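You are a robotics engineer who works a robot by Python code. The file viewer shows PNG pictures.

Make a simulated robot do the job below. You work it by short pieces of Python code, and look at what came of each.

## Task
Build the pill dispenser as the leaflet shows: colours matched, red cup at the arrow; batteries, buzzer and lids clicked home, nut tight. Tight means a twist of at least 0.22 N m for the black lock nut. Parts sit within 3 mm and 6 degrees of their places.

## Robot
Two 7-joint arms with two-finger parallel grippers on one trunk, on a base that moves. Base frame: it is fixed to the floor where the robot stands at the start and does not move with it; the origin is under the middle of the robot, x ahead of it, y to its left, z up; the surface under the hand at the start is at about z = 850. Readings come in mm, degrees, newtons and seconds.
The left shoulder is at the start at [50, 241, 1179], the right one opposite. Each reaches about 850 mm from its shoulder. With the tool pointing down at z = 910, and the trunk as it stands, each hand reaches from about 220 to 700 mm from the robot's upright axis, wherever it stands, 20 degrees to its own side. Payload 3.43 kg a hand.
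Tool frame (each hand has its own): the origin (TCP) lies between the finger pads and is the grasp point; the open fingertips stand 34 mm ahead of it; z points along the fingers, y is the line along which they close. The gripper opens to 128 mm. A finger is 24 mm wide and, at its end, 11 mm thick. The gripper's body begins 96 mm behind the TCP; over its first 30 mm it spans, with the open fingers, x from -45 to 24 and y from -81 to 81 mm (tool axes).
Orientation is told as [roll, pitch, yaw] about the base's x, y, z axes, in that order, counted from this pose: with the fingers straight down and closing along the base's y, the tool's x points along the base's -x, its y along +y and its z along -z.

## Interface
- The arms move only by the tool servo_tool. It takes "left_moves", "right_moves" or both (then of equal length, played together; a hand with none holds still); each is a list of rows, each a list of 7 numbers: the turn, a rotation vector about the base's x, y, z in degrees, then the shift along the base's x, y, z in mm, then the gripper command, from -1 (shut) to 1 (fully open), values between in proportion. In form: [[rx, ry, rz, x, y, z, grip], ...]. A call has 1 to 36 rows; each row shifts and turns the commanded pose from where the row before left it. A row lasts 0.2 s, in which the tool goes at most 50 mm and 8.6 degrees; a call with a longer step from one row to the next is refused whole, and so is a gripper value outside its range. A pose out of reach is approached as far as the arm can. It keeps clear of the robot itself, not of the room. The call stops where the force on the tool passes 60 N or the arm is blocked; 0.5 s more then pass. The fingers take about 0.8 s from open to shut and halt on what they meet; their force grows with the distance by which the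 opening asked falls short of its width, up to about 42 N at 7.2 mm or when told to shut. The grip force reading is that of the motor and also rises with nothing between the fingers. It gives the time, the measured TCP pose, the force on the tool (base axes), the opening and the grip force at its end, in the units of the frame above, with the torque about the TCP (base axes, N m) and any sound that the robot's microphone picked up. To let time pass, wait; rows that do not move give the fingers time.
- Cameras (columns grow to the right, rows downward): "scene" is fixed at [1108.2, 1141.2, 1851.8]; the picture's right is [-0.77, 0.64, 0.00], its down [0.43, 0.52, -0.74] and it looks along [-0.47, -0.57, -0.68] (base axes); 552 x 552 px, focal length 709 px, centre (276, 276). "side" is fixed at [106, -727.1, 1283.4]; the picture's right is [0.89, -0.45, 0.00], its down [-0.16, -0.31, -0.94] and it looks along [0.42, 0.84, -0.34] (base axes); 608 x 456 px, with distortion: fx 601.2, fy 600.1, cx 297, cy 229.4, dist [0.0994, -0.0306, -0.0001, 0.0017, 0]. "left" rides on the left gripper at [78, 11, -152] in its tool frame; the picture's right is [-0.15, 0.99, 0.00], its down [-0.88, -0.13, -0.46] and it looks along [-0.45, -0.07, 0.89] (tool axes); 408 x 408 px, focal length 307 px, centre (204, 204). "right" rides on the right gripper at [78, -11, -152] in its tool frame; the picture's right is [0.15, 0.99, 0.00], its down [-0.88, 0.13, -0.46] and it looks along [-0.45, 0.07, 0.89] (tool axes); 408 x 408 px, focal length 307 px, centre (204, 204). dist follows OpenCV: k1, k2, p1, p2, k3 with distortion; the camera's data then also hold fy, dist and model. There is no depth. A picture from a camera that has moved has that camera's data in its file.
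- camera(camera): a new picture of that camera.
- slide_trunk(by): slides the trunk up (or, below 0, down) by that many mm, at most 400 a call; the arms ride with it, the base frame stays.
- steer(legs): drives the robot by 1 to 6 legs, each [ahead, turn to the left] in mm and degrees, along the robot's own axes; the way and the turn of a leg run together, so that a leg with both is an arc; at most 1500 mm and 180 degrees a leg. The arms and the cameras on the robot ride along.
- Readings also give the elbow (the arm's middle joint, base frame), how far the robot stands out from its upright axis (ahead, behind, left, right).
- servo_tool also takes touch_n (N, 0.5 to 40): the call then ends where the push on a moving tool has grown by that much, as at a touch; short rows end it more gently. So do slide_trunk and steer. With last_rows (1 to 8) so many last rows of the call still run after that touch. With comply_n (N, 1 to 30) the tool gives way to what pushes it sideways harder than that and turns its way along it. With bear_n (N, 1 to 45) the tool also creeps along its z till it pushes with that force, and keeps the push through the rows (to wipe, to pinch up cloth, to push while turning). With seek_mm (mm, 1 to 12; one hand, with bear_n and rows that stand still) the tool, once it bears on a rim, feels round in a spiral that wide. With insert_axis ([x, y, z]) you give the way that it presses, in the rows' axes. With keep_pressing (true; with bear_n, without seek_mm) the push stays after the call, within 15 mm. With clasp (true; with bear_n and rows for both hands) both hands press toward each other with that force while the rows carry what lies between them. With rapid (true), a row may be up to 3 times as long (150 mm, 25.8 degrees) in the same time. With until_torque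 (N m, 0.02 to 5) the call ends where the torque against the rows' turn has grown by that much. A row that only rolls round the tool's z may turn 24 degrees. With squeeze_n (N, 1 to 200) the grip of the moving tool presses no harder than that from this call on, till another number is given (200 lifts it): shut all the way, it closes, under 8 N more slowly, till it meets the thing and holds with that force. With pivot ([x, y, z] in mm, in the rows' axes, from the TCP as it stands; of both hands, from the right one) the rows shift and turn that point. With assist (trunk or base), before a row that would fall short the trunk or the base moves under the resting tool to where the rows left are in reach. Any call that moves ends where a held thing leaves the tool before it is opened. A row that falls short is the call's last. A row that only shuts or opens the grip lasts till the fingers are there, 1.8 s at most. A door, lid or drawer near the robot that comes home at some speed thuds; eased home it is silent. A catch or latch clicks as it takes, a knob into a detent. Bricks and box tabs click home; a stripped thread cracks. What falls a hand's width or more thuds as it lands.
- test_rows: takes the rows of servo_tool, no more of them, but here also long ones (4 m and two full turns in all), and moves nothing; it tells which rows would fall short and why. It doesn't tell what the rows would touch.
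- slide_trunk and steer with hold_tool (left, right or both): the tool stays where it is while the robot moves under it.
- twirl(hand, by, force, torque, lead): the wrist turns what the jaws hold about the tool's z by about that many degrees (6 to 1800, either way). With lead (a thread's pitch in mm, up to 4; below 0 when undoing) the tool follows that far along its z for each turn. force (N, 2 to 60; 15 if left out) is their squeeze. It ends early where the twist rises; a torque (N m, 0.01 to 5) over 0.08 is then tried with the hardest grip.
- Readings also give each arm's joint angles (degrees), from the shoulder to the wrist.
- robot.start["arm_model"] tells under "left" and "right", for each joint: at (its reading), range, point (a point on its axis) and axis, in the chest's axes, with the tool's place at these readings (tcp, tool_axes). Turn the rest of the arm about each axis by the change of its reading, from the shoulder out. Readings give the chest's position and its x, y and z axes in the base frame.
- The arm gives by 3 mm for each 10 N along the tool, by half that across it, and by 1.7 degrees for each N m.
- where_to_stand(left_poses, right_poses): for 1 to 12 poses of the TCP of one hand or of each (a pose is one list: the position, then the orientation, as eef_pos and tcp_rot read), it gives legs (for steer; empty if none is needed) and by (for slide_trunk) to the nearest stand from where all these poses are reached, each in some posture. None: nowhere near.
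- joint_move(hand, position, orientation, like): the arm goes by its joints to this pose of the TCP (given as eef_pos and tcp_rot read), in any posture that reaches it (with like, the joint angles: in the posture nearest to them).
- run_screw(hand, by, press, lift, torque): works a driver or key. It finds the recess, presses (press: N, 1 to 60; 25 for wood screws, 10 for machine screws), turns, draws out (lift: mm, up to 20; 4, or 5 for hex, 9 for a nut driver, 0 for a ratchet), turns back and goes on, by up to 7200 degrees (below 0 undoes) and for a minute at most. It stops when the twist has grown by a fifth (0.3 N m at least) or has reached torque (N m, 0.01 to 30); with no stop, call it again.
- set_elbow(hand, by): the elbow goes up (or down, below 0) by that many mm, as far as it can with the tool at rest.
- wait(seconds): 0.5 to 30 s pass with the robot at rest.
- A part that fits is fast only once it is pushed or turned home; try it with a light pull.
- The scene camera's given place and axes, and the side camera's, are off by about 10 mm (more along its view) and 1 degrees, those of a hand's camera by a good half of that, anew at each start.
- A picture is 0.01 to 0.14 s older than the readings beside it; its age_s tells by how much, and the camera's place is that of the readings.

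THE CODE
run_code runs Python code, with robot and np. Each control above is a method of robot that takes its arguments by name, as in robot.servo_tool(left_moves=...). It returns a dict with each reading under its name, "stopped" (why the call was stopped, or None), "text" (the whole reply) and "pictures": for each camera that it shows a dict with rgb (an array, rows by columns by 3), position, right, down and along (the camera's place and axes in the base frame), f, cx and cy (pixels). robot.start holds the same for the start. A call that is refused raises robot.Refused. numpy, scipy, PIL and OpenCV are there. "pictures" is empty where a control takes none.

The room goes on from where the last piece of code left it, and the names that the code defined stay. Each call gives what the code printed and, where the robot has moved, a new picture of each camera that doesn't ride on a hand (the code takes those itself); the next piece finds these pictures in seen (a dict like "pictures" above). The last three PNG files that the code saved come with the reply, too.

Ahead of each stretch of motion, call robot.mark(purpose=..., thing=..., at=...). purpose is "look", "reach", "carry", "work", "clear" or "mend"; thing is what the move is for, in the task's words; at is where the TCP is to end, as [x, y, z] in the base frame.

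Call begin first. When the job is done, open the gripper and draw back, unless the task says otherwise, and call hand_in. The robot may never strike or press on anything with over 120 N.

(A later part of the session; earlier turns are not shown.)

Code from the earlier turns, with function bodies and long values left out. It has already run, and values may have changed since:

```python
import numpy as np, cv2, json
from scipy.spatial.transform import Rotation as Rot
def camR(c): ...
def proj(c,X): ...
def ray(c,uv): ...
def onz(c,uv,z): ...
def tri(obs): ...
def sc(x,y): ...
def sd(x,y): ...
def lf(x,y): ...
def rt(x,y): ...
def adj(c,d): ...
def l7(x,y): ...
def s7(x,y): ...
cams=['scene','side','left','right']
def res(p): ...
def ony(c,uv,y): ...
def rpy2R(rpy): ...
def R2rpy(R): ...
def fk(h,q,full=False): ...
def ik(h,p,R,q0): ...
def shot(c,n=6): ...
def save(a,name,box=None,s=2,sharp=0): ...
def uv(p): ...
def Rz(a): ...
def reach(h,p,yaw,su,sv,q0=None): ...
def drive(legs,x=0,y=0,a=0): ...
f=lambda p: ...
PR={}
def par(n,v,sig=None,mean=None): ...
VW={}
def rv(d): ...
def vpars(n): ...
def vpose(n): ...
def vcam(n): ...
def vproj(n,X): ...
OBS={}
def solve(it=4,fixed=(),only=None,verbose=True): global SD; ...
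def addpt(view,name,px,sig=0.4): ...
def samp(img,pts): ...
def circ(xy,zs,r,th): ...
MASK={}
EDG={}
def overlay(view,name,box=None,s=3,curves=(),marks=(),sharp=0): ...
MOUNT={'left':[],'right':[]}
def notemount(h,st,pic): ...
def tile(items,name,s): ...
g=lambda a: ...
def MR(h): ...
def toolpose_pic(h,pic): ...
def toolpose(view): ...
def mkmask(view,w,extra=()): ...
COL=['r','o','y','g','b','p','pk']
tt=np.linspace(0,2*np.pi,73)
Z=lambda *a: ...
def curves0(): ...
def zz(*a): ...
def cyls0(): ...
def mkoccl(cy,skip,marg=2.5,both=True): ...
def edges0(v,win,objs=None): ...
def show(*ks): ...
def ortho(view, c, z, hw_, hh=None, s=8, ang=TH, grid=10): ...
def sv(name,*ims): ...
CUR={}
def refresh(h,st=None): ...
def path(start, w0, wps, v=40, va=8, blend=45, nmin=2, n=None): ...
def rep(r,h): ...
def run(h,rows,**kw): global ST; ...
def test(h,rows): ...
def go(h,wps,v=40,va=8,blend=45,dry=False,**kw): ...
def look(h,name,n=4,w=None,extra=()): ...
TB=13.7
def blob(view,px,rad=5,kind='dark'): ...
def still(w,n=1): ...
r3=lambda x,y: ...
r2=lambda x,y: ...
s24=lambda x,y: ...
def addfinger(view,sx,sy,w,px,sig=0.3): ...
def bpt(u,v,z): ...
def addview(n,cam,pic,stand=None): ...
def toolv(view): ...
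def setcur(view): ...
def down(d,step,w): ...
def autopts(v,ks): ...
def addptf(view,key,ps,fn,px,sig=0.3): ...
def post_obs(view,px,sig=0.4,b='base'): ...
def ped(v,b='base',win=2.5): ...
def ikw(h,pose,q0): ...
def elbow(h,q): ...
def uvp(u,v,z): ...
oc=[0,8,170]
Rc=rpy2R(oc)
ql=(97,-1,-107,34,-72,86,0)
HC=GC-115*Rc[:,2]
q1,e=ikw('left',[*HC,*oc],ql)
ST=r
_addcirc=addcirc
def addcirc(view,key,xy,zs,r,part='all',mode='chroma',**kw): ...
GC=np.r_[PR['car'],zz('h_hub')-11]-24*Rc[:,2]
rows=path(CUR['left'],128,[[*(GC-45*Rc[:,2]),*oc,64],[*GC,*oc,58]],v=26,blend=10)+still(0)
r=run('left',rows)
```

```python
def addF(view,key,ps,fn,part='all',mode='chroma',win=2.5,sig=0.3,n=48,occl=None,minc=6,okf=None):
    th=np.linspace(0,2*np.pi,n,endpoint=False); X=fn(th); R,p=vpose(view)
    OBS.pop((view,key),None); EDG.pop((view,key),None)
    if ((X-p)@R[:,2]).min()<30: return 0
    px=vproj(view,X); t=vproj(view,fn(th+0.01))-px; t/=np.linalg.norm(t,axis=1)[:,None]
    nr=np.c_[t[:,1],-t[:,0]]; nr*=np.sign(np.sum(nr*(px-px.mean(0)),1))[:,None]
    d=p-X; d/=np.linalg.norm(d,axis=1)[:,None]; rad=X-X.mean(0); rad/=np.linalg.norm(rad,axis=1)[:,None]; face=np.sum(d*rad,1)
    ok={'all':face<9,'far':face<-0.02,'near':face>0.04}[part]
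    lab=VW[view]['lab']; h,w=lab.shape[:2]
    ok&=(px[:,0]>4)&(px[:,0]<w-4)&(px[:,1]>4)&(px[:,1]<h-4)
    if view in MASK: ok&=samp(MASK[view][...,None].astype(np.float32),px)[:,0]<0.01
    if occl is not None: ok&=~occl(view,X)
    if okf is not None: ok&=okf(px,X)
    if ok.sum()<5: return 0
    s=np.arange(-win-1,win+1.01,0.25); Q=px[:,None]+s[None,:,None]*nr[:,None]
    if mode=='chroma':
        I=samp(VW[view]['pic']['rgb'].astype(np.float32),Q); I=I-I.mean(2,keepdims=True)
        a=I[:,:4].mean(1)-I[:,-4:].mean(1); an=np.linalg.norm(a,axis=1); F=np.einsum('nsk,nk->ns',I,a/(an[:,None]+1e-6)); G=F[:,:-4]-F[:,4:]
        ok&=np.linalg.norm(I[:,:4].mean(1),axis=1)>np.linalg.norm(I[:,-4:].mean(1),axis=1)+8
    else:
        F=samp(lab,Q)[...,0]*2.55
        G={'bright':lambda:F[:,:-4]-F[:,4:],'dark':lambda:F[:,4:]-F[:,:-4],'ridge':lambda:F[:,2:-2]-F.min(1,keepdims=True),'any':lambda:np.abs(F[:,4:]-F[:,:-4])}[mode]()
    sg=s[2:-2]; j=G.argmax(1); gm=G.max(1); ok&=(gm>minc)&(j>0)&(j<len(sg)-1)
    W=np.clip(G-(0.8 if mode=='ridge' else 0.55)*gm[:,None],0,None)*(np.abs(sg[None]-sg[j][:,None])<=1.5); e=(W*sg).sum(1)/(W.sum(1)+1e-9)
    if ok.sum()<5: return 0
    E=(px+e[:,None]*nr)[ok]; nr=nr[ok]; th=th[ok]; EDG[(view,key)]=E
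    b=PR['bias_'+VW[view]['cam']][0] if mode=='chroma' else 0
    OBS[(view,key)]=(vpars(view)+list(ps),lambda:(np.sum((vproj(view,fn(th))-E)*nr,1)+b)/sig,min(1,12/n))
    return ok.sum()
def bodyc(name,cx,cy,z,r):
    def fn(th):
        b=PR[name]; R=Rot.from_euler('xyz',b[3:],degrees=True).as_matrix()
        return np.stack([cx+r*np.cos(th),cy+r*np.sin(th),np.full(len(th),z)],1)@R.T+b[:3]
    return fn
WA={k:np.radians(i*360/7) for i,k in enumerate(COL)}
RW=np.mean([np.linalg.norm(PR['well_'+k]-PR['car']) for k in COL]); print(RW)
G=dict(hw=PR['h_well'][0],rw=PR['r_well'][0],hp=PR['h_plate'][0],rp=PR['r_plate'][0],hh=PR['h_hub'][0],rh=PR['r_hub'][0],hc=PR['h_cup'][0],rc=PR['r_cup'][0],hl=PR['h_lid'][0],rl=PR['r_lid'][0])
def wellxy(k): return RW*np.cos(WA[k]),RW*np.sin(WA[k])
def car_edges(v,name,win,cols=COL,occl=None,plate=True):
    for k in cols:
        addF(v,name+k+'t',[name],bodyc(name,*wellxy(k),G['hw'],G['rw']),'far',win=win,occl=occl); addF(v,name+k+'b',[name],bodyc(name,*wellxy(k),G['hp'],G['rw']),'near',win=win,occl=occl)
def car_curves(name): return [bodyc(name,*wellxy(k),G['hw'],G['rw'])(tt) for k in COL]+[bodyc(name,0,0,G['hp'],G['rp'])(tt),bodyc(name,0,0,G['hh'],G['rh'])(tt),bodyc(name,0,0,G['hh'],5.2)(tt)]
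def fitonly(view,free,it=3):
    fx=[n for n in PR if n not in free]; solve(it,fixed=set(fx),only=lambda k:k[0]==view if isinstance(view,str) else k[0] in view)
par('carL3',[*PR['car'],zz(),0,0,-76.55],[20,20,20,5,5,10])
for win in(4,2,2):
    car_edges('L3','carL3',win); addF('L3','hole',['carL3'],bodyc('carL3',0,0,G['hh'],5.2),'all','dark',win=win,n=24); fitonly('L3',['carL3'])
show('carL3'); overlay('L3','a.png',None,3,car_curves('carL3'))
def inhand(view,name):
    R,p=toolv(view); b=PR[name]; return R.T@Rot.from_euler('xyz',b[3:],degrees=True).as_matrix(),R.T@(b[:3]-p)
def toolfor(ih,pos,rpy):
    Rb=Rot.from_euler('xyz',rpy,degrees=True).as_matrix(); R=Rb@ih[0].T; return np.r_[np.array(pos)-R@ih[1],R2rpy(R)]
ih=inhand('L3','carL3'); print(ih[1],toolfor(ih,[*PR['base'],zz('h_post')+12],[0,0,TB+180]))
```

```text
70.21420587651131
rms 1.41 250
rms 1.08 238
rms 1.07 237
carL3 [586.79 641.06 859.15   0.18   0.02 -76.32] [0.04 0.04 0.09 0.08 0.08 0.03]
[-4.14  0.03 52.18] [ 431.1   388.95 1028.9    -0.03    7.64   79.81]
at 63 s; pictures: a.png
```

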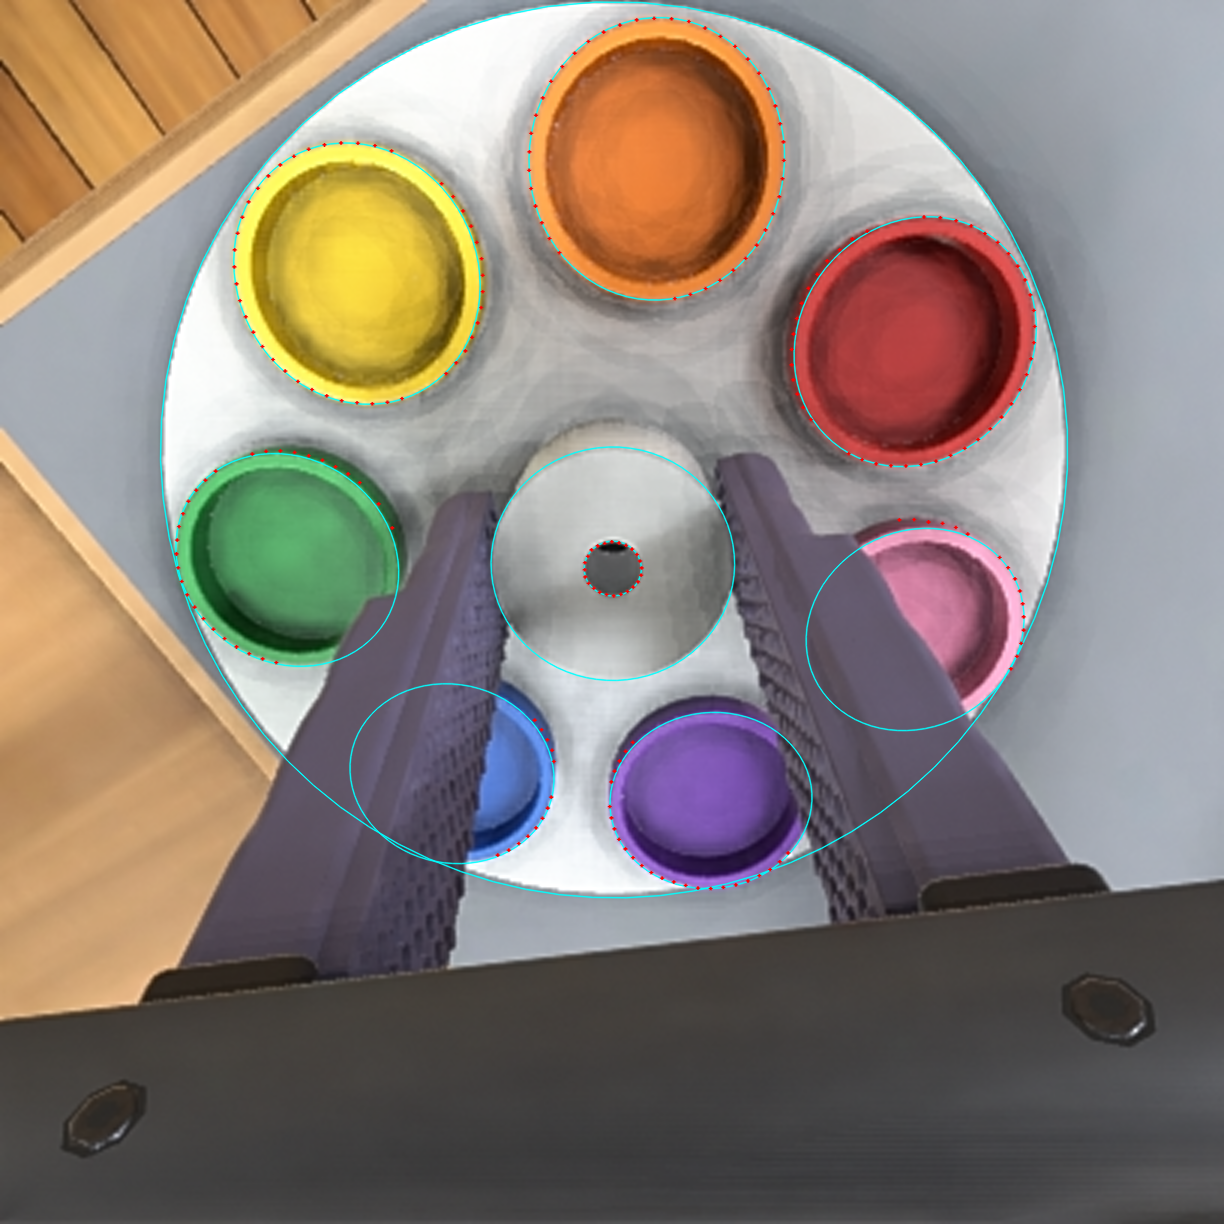

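```python
def oncyl(view,px,c,r):
    cm=vcam(view); d=ray(cm,px)[0]; o=cm['position']-np.r_[c,0]; a=d[:2]@d[:2]; b=o[:2]@d[:2]; t=(-b-np.sqrt(b*b-a*(o[:2]@o[:2]-r*r)))/a; X=o+t*d; return np.degrees(np.arctan2(X[1],X[0]))%360,X[2]
print('arrow',oncyl('L0',l7(437,204),PR['base'],105.5),oncyl('side0',sd(432,340),PR['base'],105.5))
T=toolfor(ih,[*PR['base'],zz('h_post')+10],[0,0,TB+180]); c=CUR['left'].copy()
robot.mark(purpose='carry',thing='carousel',at=[float(T[0]),float(T[1]),945])
wps=[[c[0]-5,c[1]-5,975,*c[3:6],0],[520,540,1050,0,7.7,130,0],[T[0],T[1],1052,*T[3:],0],[*T,0]]
rows=path(c,0,wps,v=30,va=7,blend=[35,50,15]); print(len(rows),test('left',rows))
r=run('left',rows)
look('left','L4')
S2={c:shot(c,4) for c in('scene','side')}; addview('scene2','scene',S2['scene']); addview('side2','side',S2['side'])
R,p=toolv('L4'); Rb=R@ih[0]; par('carL4',[*(p+R@ih[1]),*Rot.from_matrix(Rb).as_euler('xyz',degrees=True)],[20,20,20,5,5,10])
overlay('L4','a.png',None,3,car_curves('carL4')+curves0()[-1:]+[circ('lid_'+k,Z('h_lid'),'r_lid',tt) for k in COL]+[circ('cup_'+k,Z('h_cup'),'r_cup',tt) for k in COL])
```

```text
arrow (np.float64(193.3090746549375), np.float64(886.0821850372797)) (np.float64(192.62802009077413), np.float64(886.1469919153321))
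18 every row is in reach
left t 67.1 cam-tcp [ 433.25  388.13 1027.59    0.36    7.93   79.93] read [432.6, 388.9, 1025.7] [0.4, 7.9, 79.9] F [-0.1, -0.6, -2.2] T [0.01, -0.01, 0.0] w 42.9 42.3 q [103.2, -1.8, -91.5, 78.8, -70.9, 85.2, -44.0]
  >> left joints allow a turn about the tool's z of: [130.0, -230.0]
at 67 s; pictures: scene, side, a.png
```

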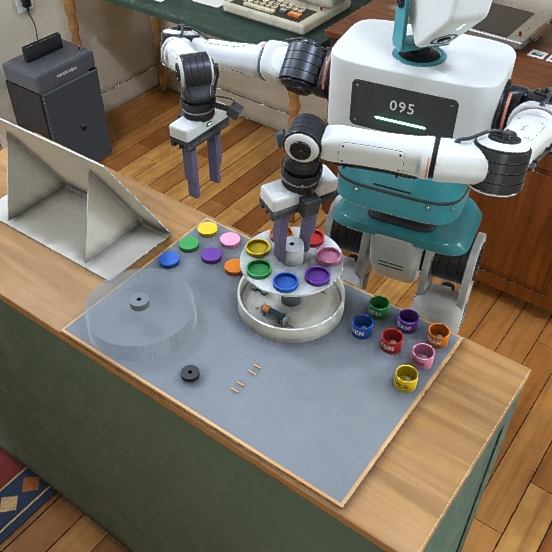

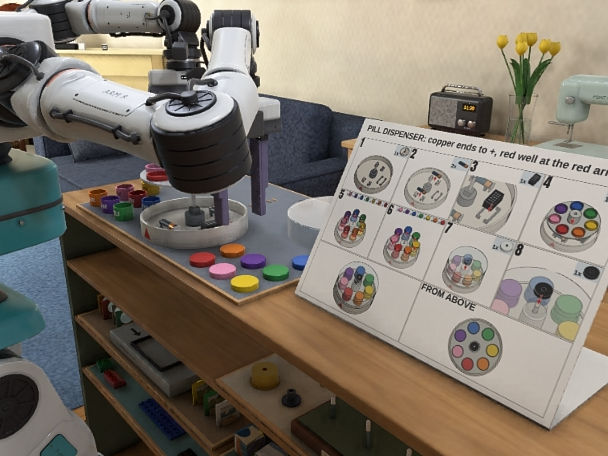

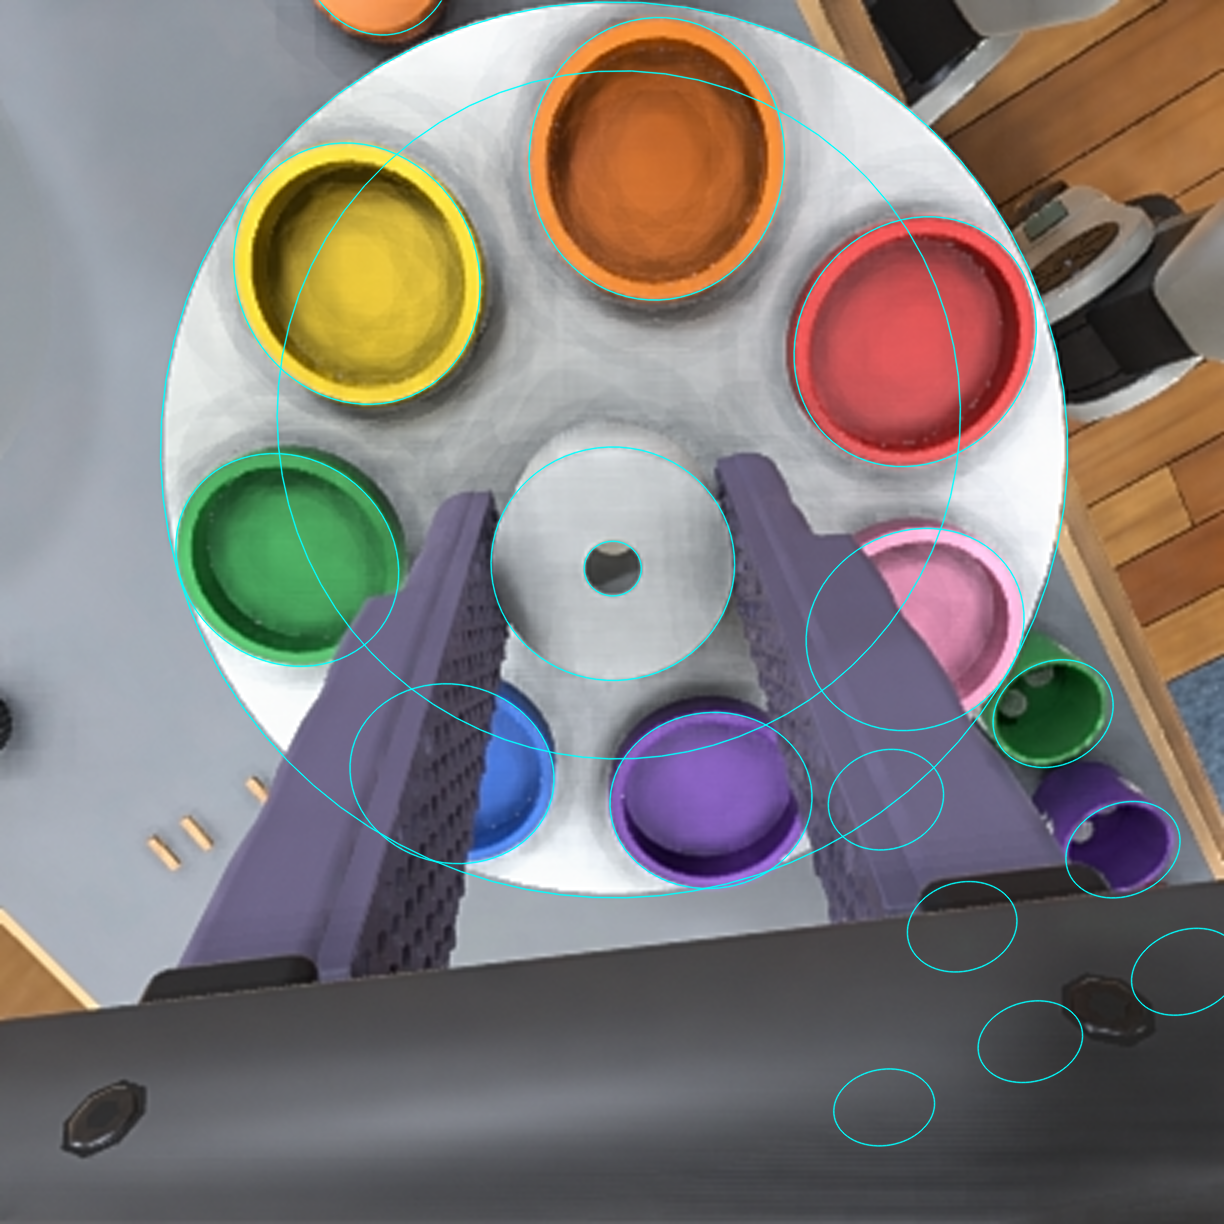

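```python
def carocc(name,marg=3):
    b=PR[name]; return mkoccl({'base':(b[:2].copy(),G['rp'],b[2]-3,b[2]+12)},[],marg,False)
def static_edges(v,win,keys,occl=None):
    cy={k:x for k,x in cyls0().items() if k in keys or k=='base'}
    for n in keys:
        o=n.split('_')[0]; oc0=mkoccl(cy,[n]); oc=(lambda v,X:oc0(v,X)|occl(v,X)) if occl else oc0
        addcirc(v,n+'t',n,Z('h_'+o),'r_'+o,'far',win=win,occl=oc); addcirc(v,n+'b',n,Z(),'r_'+o,'near',win=win,occl=oc)
LIDS=['lid_'+k for k in COL]; CUPS=['cup_'+k for k in COL]
for win in(3,2):
    static_edges('L4',win,LIDS+CUPS,carocc('carL4'))
    car_edges('L4','carL4',win); addF('L4','hole',['carL4'],bodyc('carL4',0,0,G['hh'],5.2),'all','dark',win=win,n=24)
    car_edges('scene2','carL4',win,['g','b','p','pk'])
    fitonly(['L4','scene2'],['carL4','v_L4'])
show('carL4','v_L4','base'); print(setcur('L4'))
overlay('scene2','a.png',(225,200,365,350),8,car_curves('carL4')+curves0()[-1:])
ih=inhand('L4','carL4'); print(ih[1],toolfor(ih,[*PR['base'],zz('h_post')+6],[0,0,TB+180]))
```

```text
rms 1.25 445
rms 1.11 438
carL4 [ 430.97  385.83  975.54   -0.02   -0.45 -166.19] [0.21 0.18 0.24 0.09 0.09 0.07]
v_L4 [-0.01  0.02 -0.03  1.42  0.29 -0.21] [0.06 0.04 0.06 0.26 0.37 0.2 ]
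base [430.6  386.15] None
[ 431.93  388.82 1027.87    0.36    7.92   79.96]
[-4.13  0.1  52.26] [ 431.16  389.07 1022.98   -0.06    7.76   79.8 ]
at 67 s; pictures: a.png
```

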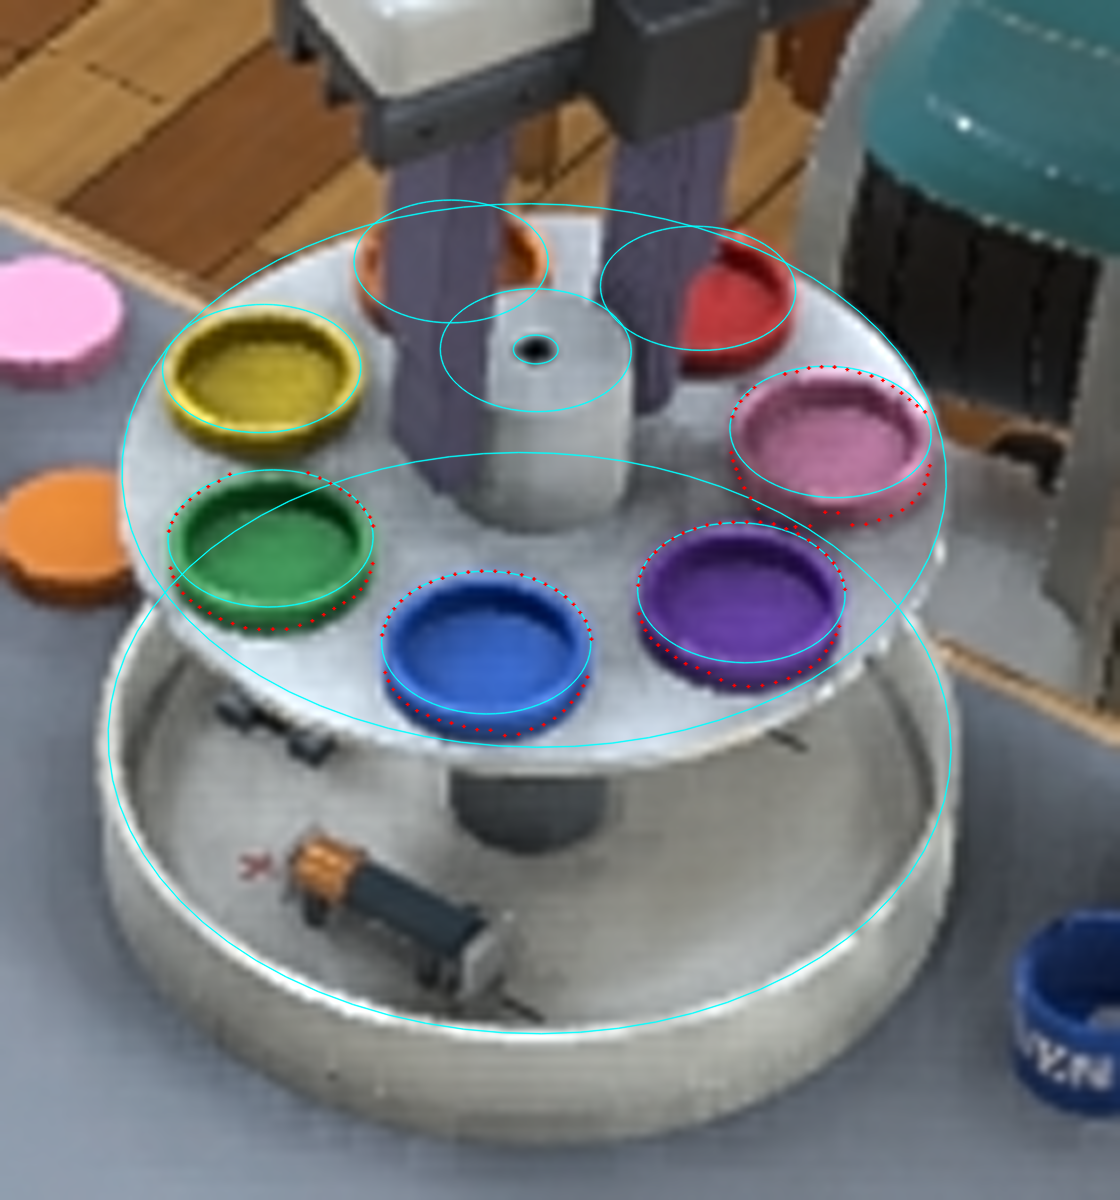

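```python
T=toolfor(ih,[*PR['base'],zz('h_post')+2],[0,0,TB+180])
rows=path(CUR['left'],0,[[*T,0]],v=5)+down(78,4,0); print(len(rows))
r=run('left',rows,touch_n=6)
look('left','L5')
R,p=toolv('L5'); print('carousel bottom',p+R@ih[1],'seat',zz('h_ped'))
overlay('L5','a.png',None,3,[],sharp=0.01)
```

```text
23
left t 72.3 cam-tcp [429.82 389.67 947.09  -0.32   7.66  79.84] read [431.0, 389.4, 947.5] [-0.1, 7.7, 79.8] F [-0.3, 0.4, -1.2] T [0.03, -0.01, 0.0] w 42.9 42.0 q [96.2, -1.3, -97.4, 82.1, -77.7, 77.6, -42.6]
  >> left joints allow a turn about the tool's z of: [130.0, -230.0] | stopped in row 23 (left hand): the force on the tool changed by as much as was asked; the commanded pose now lies on the row's line, as far along as the tool got
carousel bottom [429.51 386.8  894.74] seat 892.9857517628852
at 72 s; pictures: scene, side, a.png
```

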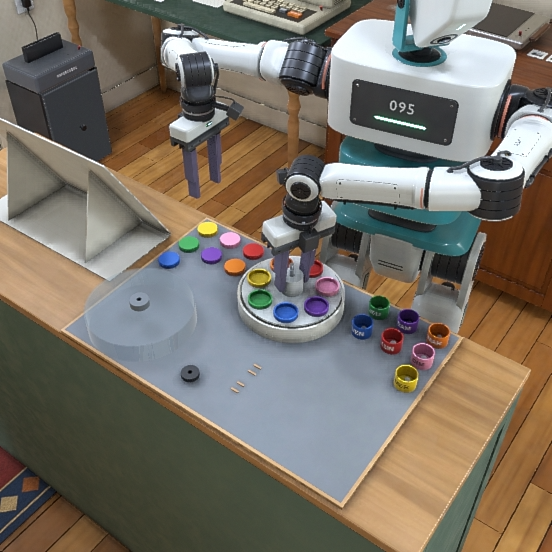

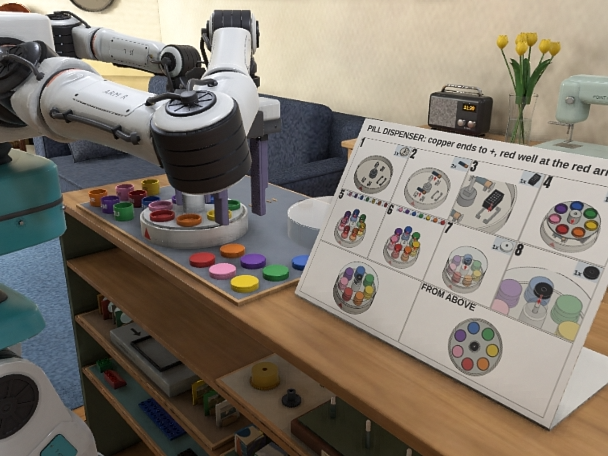

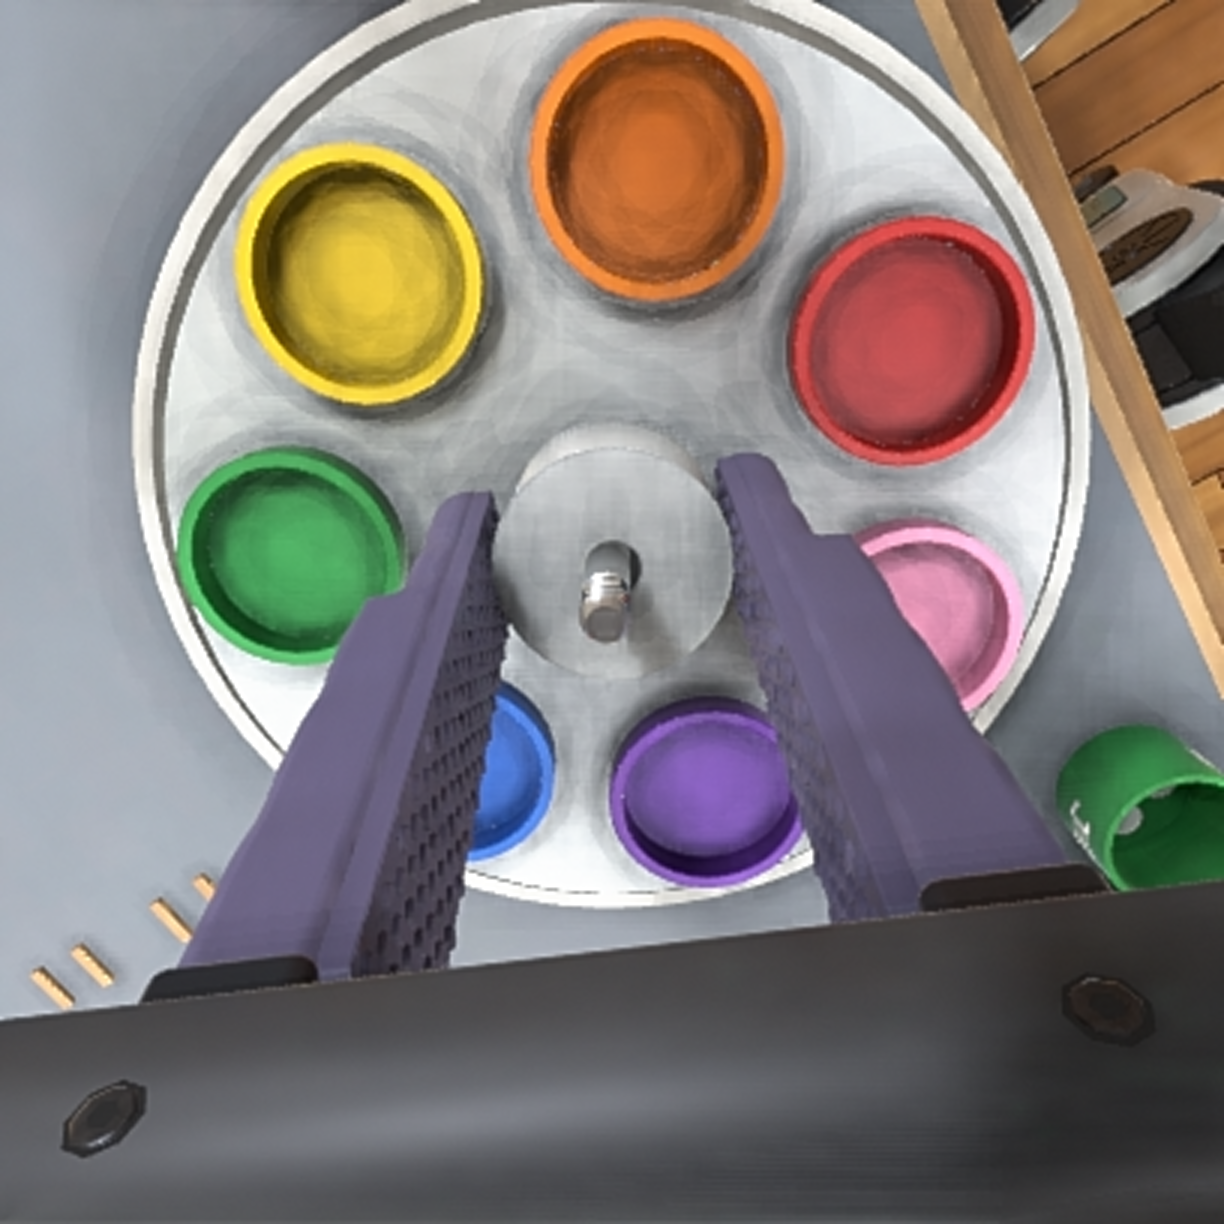

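```python
R,p=toolv('L5'); Rb=R@ih[0]; par('carL5',[*(p+R@ih[1]),*Rot.from_matrix(Rb).as_euler('xyz',degrees=True)],[20,20,20,5,5,10])
addview('scene3','scene',shot('scene',4)); addview('side3','side',shot('side',4))
post_obs('L5',(604/3,622/3),0.4)
for win in(3,2):
    static_edges('L5',win,['cup_g']); car_edges('L5','carL5',win); car_edges('scene3','carL5',win,['y','g','b','p','pk']); car_edges('side3','carL5',win,['r','o'])
    fitonly(['L5','scene3','side3'],['carL5','v_L5'])
show('carL5','v_L5'); print(setcur('L5'))
YL=58.7; oL=[0,0,YL]; c=CUR['left'].copy()
def cupgrip(k): return np.r_[PR['cup_'+k],zz('h_cup')-15+34]
g=cupgrip('g'); print(g)
up=c[:3]-75*rpy2R(c[3:6])[:,2]
rows=still(54)+path(c,54,[[*up,*c[3:6],54],[g[0],g[1],1000,*oL,54],[*g,*oL,52]],v=34,blend=[25,45])
print(len(rows),test('left',rows))
Pp=c[:3]+np.cumsum(np.array(rows)[:,3:6],0); print(np.c_[np.linalg.norm(Pp[:,:2]-PR['base'],axis=1),np.linalg.norm(Pp[:,:2]-g[:2],axis=1),Pp[:,2]-34])
```

```text
rms 1.25 557
rms 1.17 549
carL5 [ 429.66  386.43  896.37   -0.02    0.46 -166.27] [0.12 0.12 0.12 0.09 0.1  0.06]
v_L5 [-0.04 -0.05  0.02 -0.15  0.13 -1.65] [0.06 0.05 0.05 0.21 0.22 0.14]
[429.95 389.28 948.73  -0.36   7.62  79.8 ]
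[316.62 518.18 907.99]
13 every row is in reach
[[  3.2  171.63 914.73]
 [  4.63 170.65 925.85]
 [  7.93 168.48 950.87]
 [ 15.36 161.45 980.16]
 [ 42.9  132.32 984.47]
 [ 73.02 101.76 980.2 ]
 [103.4   71.2  975.94]
 [133.83  40.67 971.49]
 [161.24  13.2  958.48]
 [173.74   0.68 930.92]
 [174.42   0.   900.1 ]
 [174.42   0.   881.11]
 [174.42   0.   873.99]]
at 72 s; pictures: scene, side
```

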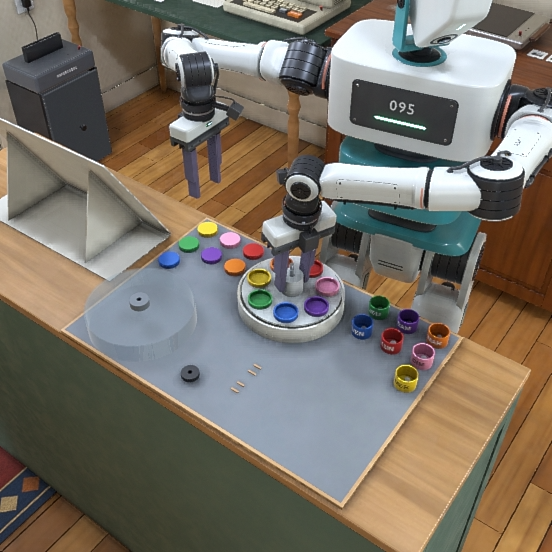

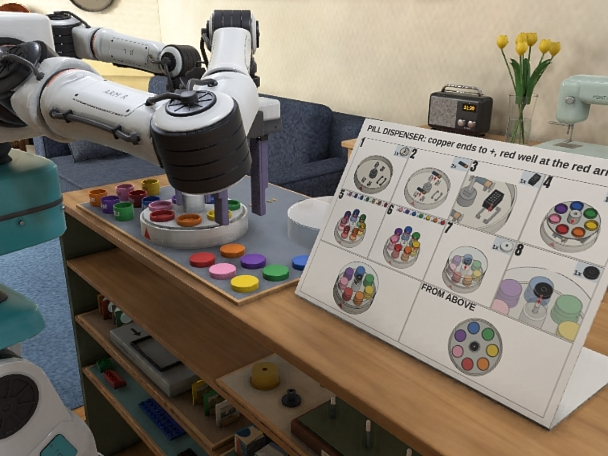

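```python
def sq(z,h=9.0): return np.array([bpt(a*h,b*h,z) for a,b in[(1,1),(1,-1),(-1,-1),(-1,1),(1,1)]])
cv=[circ('base',Z('h_ped'),'r_ped',tt),circ('base',Z('h_floor'),'r_ped',tt),sq(zz('h_ped')),sq(zz('h_ped')+10)]
overlay('side0','a.png',(170,170,220,232),18,cv,sharp=0.3)
overlay('R9','b.png',(245,145,335,235),12,cv,sharp=0.3)
overlay('side3','c.png',(132,190,257,252),11,car_curves('carL5')+[bodyc('carL5',0,0,0,G['rp'])(tt),circ('base',Z('h_base'),'r_rim',tt)],sharp=0.3)
```

```text
at 72 s; pictures: a.png, b.png, c.png
```

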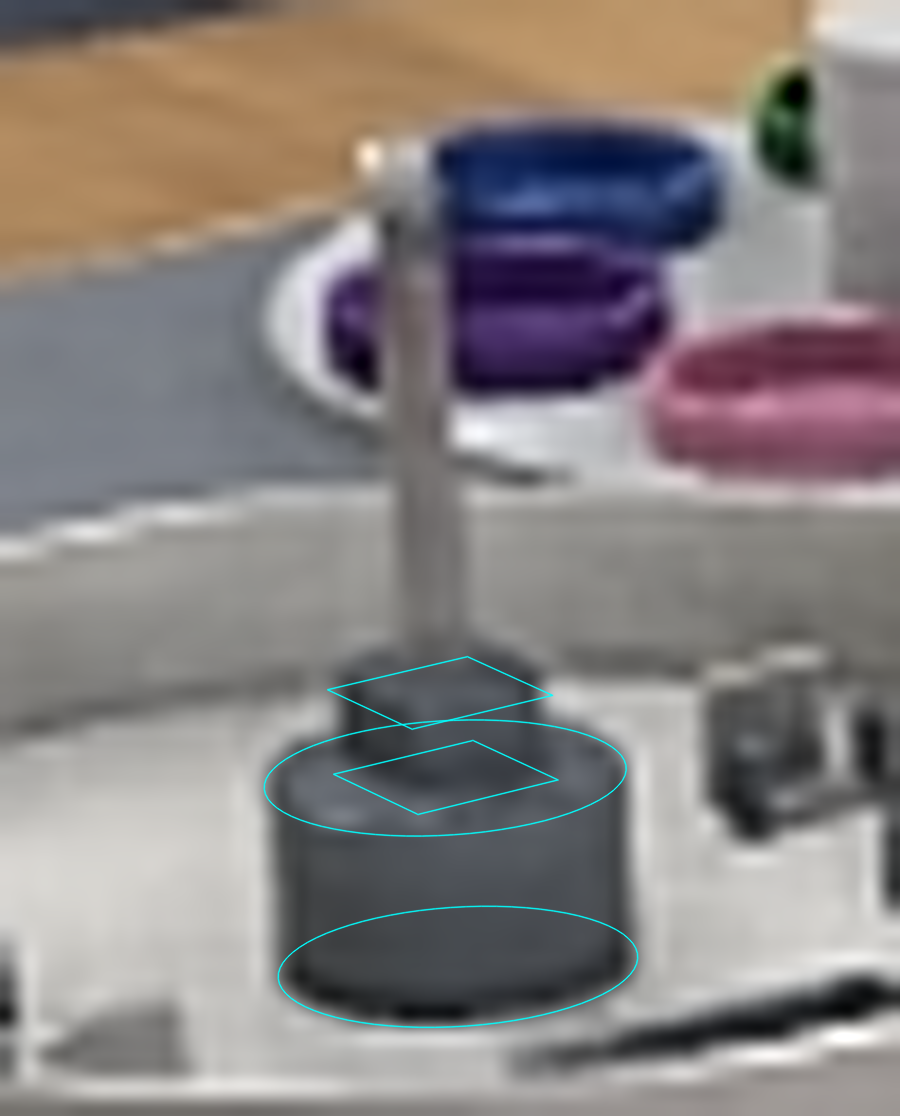

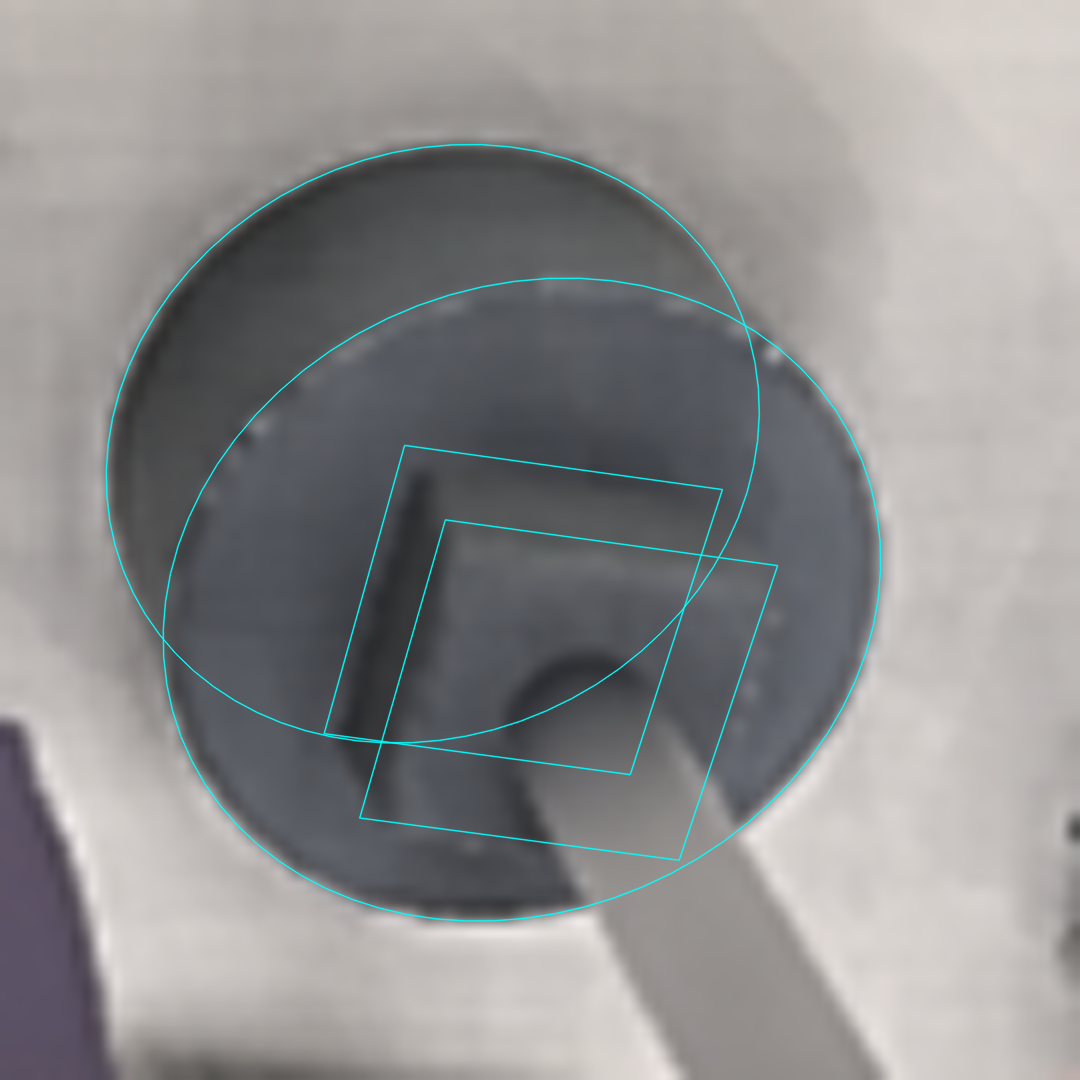

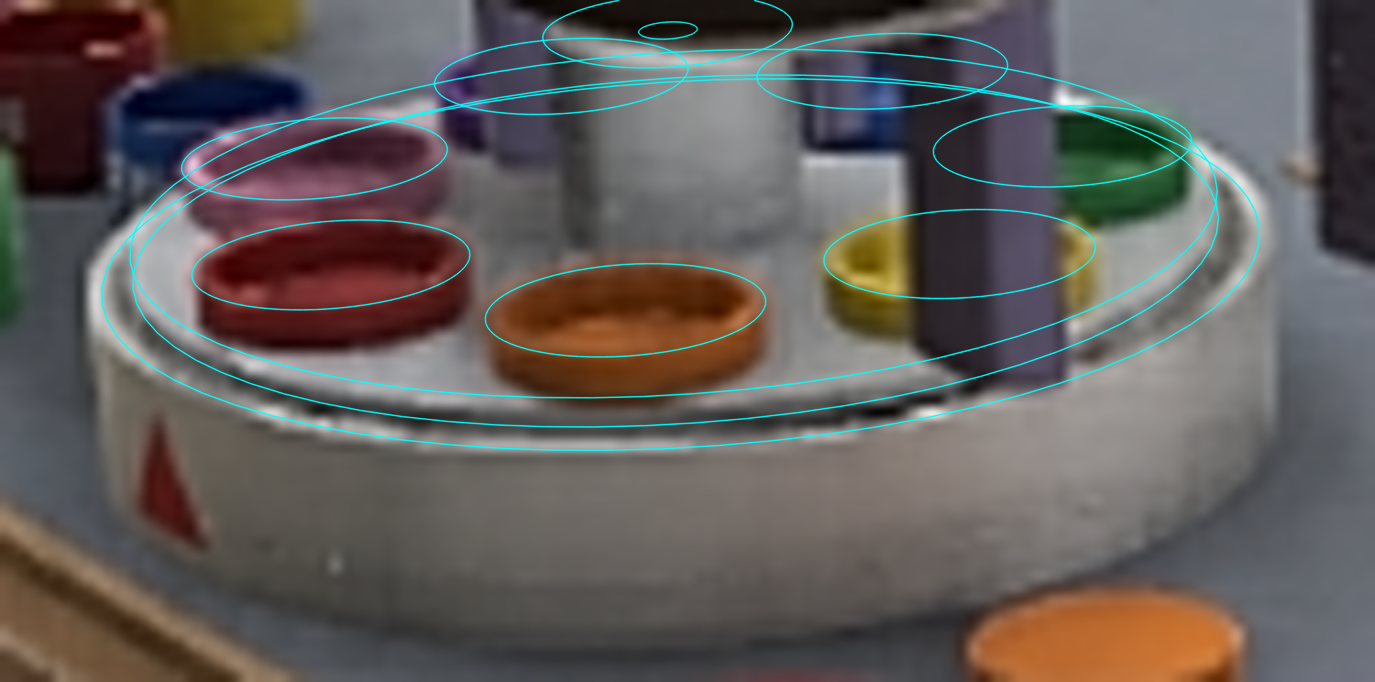

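```python
robot.mark(purpose='work',thing='carousel',at=[float(CUR['left'][0]),float(CUR['left'][1]),946])
r=run('left',[[0.0,0,0,0.3,0,-2.2,-1],[0,0,0,0.2,0,-2.2,-1]]+still(0,2))
look('left','L6'); addview('scene4','scene',shot('scene',4)); addview('side4','side',shot('side',4))
par('carL6',PR['carL5'].copy(),[20,20,20,5,5,10]); post_obs('L6',(604/3,622/3),1.0)
for win in(3,2):
    static_edges('L6',win,['cup_g']); car_edges('L6','carL6',win); car_edges('scene4','carL6',win,['y','g','b','p','pk']); car_edges('side4','carL6',win,['r','o'])
    fitonly(['L6','scene4','side4'],['carL6','v_L6'])
show('carL6','v_L6'); print(setcur('L6'))
```

```text
left t 73.2 cam-tcp [430.58 389.54 946.51  -0.1    7.79  79.95] read [431.2, 389.4, 947.3] [-0.1, 7.8, 80.0] F [-1.1, 0.5, 8.0] T [0.07, 0.22, 0.02] w 42.9 42.0 q [96.0, -1.4, -97.3, 81.6, -77.6, 77.7, -42.9]
  >> left joints allow a turn about the tool's z of: [130.0, -230.0]
rms 1.32 547
rms 1.15 549
carL6 [ 429.65  386.41  896.06   -0.05    0.21 -166.21] [0.15 0.13 0.13 0.09 0.11 0.06]
v_L6 [-0.07 -0.02  0.04  0.33  0.1  -1.9 ] [0.06 0.06 0.06 0.23 0.25 0.14]
[430.17 389.31 948.39  -0.11   7.72  79.9 ]
at 73 s; pictures: scene, side
```

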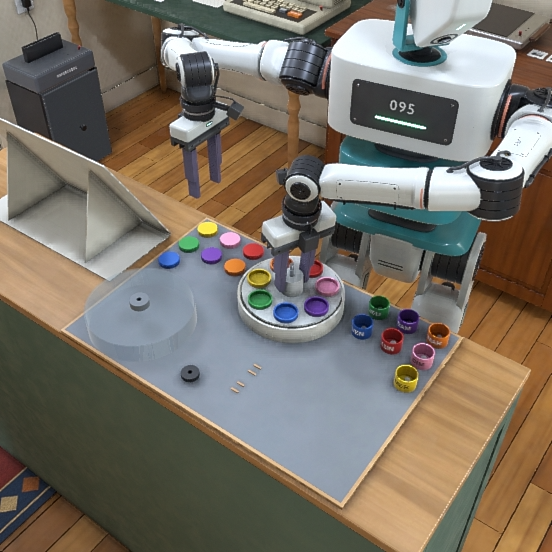

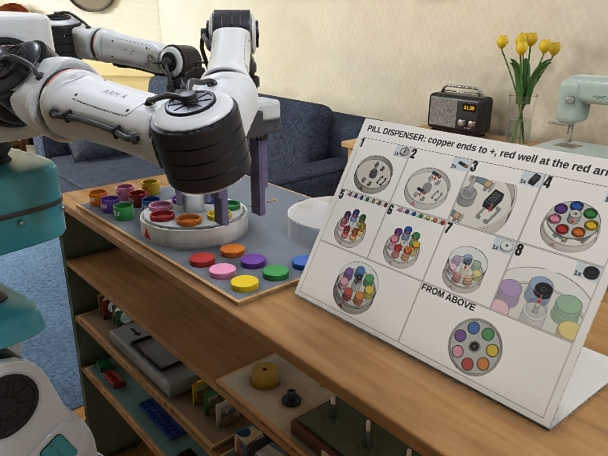

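```python
c=CUR['left'].copy(); g=cupgrip('g')+[0,0,0.5]
robot.mark(purpose='reach',thing='green cup',at=[float(x) for x in g])
up=c[:3]-75*rpy2R(c[3:6])[:,2]
rows=[[0,0,0,0,0,3.8,-1]]+still(54)+path(c,54,[[*up,*c[3:6],54],[g[0],g[1],1000,*oL,54],[*g,*oL,52]],v=34,blend=[25,45])
r=run('left',rows+still(0),squeeze_n=18)
EC=[np.array([[x,y,z] for x in(-21,21) for y in(-21,21) for z in(17,50)],float)]
look('left','L7')
addview('scene5','scene',shot('scene',4)); addview('side5','side',shot('side',4))
overlay('L7','a.png',None,3,curves0())
```

```text
left t 77.7 cam-tcp [315.96 519.36 905.63  -0.    -0.17  58.75] read [317.6, 519.4, 906.3] [0.0, 0.0, 58.7] F [0.7, 0.4, 0.4] T [-0.03, 0.02, 0.0] w 38.5 15.6 q [94.9, 24.7, -102.7, 117.3, -91.1, 78.6, -53.2]
  >> left joints allow a turn about the tool's z of: [110.0, -220.0]
at 78 s; pictures: scene, side, a.png
```

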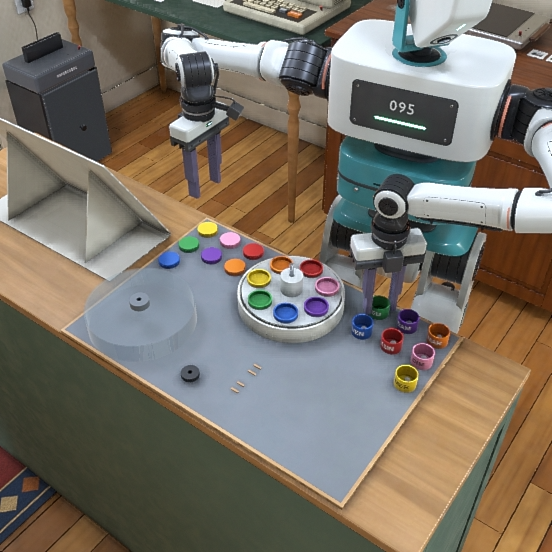

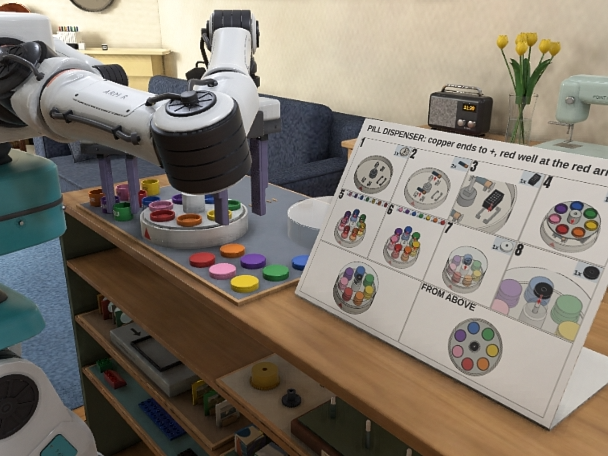

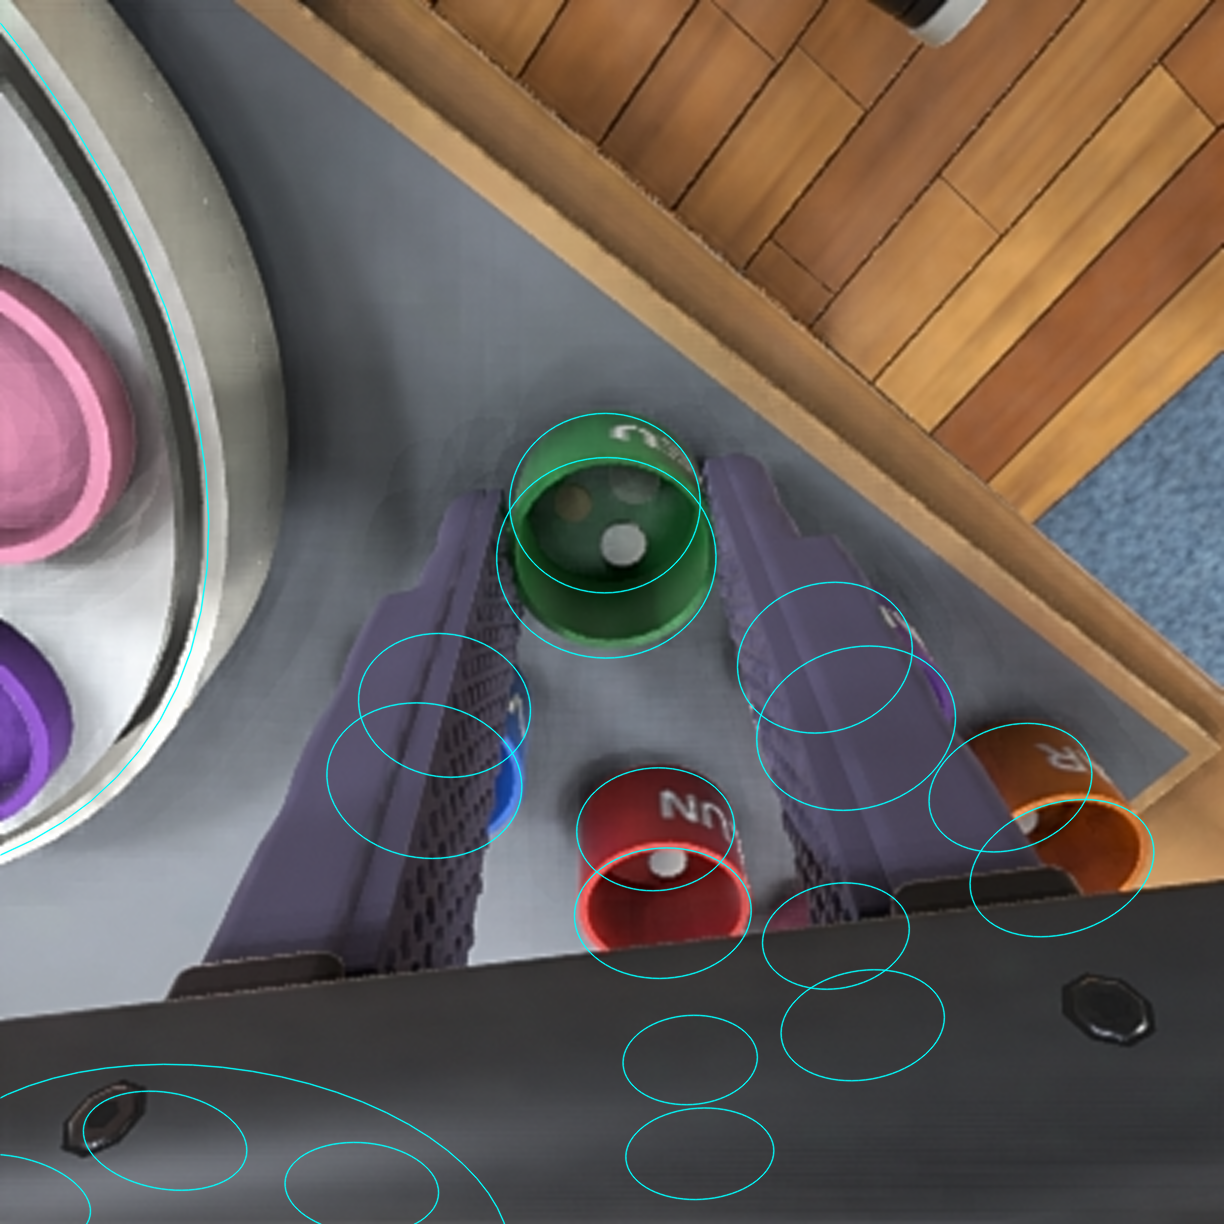

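```python
par('carF',PR['carL6'].copy(),[20,20,20,5,5,10])
for win in(3,2):
    static_edges('L7',win,['cup_r','cup_o']); car_edges('L7','carF',win,['pk','p']); car_edges('scene5','carF',win); car_edges('side5','carF',win,['r','o','pk'])
    fitonly(['L7','scene5','side5'],['carF','v_L7'])
show('carF','v_L7'); print(setcur('L7'))
g=cupgrip('g')
sv('a.png',ortho('L7',g,zz('h_cup')-1,30,30,s=14,ang=YL,grid=5),ortho('L7',g,zz()-1,30,30,s=14,ang=YL,grid=5))
for v in('L2','R1','scene0','L1'):
    for k in('cup_yt','cup_yb','cup_bt','cup_bb'):
        if (v,k) in OBS: print(v,k,len(OBS[(v,k)][1]()),np.median(OBS[(v,k)][1]())*0.3)
sv('b.png',ortho('L2',PR['cup_y'],zz('h_cup'),30,30,s=14),ortho('L2',PR['well_o'],zz('h_well'),30,30,s=14))
```

```text
rms 1.19 448
rms 1.1 450
carF [ 430.06  386.67  896.39   -0.33    0.37 -166.31] [0.16 0.17 0.16 0.13 0.15 0.11]
v_L7 [-0.03  0.01  0.03 -0.21  0.41 -0.95] [0.06 0.06 0.06 0.29 0.27 0.43]
[316.11 519.26 906.7    0.01  -0.2   58.73]
L2 cup_yt 15 0.15819496503434408
L2 cup_yb 21 0.07584090434600406
L2 cup_bt 8 0.28097742782998836
L2 cup_bb 21 0.1784000139587574
R1 cup_yt 25 -0.02197399904536858
R1 cup_yb 21 0.03608472380255334
R1 cup_bt 25 -0.13304505310822434
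R1 cup_bb 6 1.5307369449311956
scene0 cup_yt 20 0.1447289846853687
scene0 cup_yb 22 -0.07592062752174007
scene0 cup_bt 18 -0.1869995646020399
scene0 cup_bb 22 -0.024431480873592634
L1 cup_yt 24 0.19206444192203076
L1 cup_yb 17 -0.020055241469135208
L1 cup_bt 24 -0.03768559392385238
L1 cup_bb 13 -0.002242763281209936
at 78 s; pictures: a.png, b.png
```

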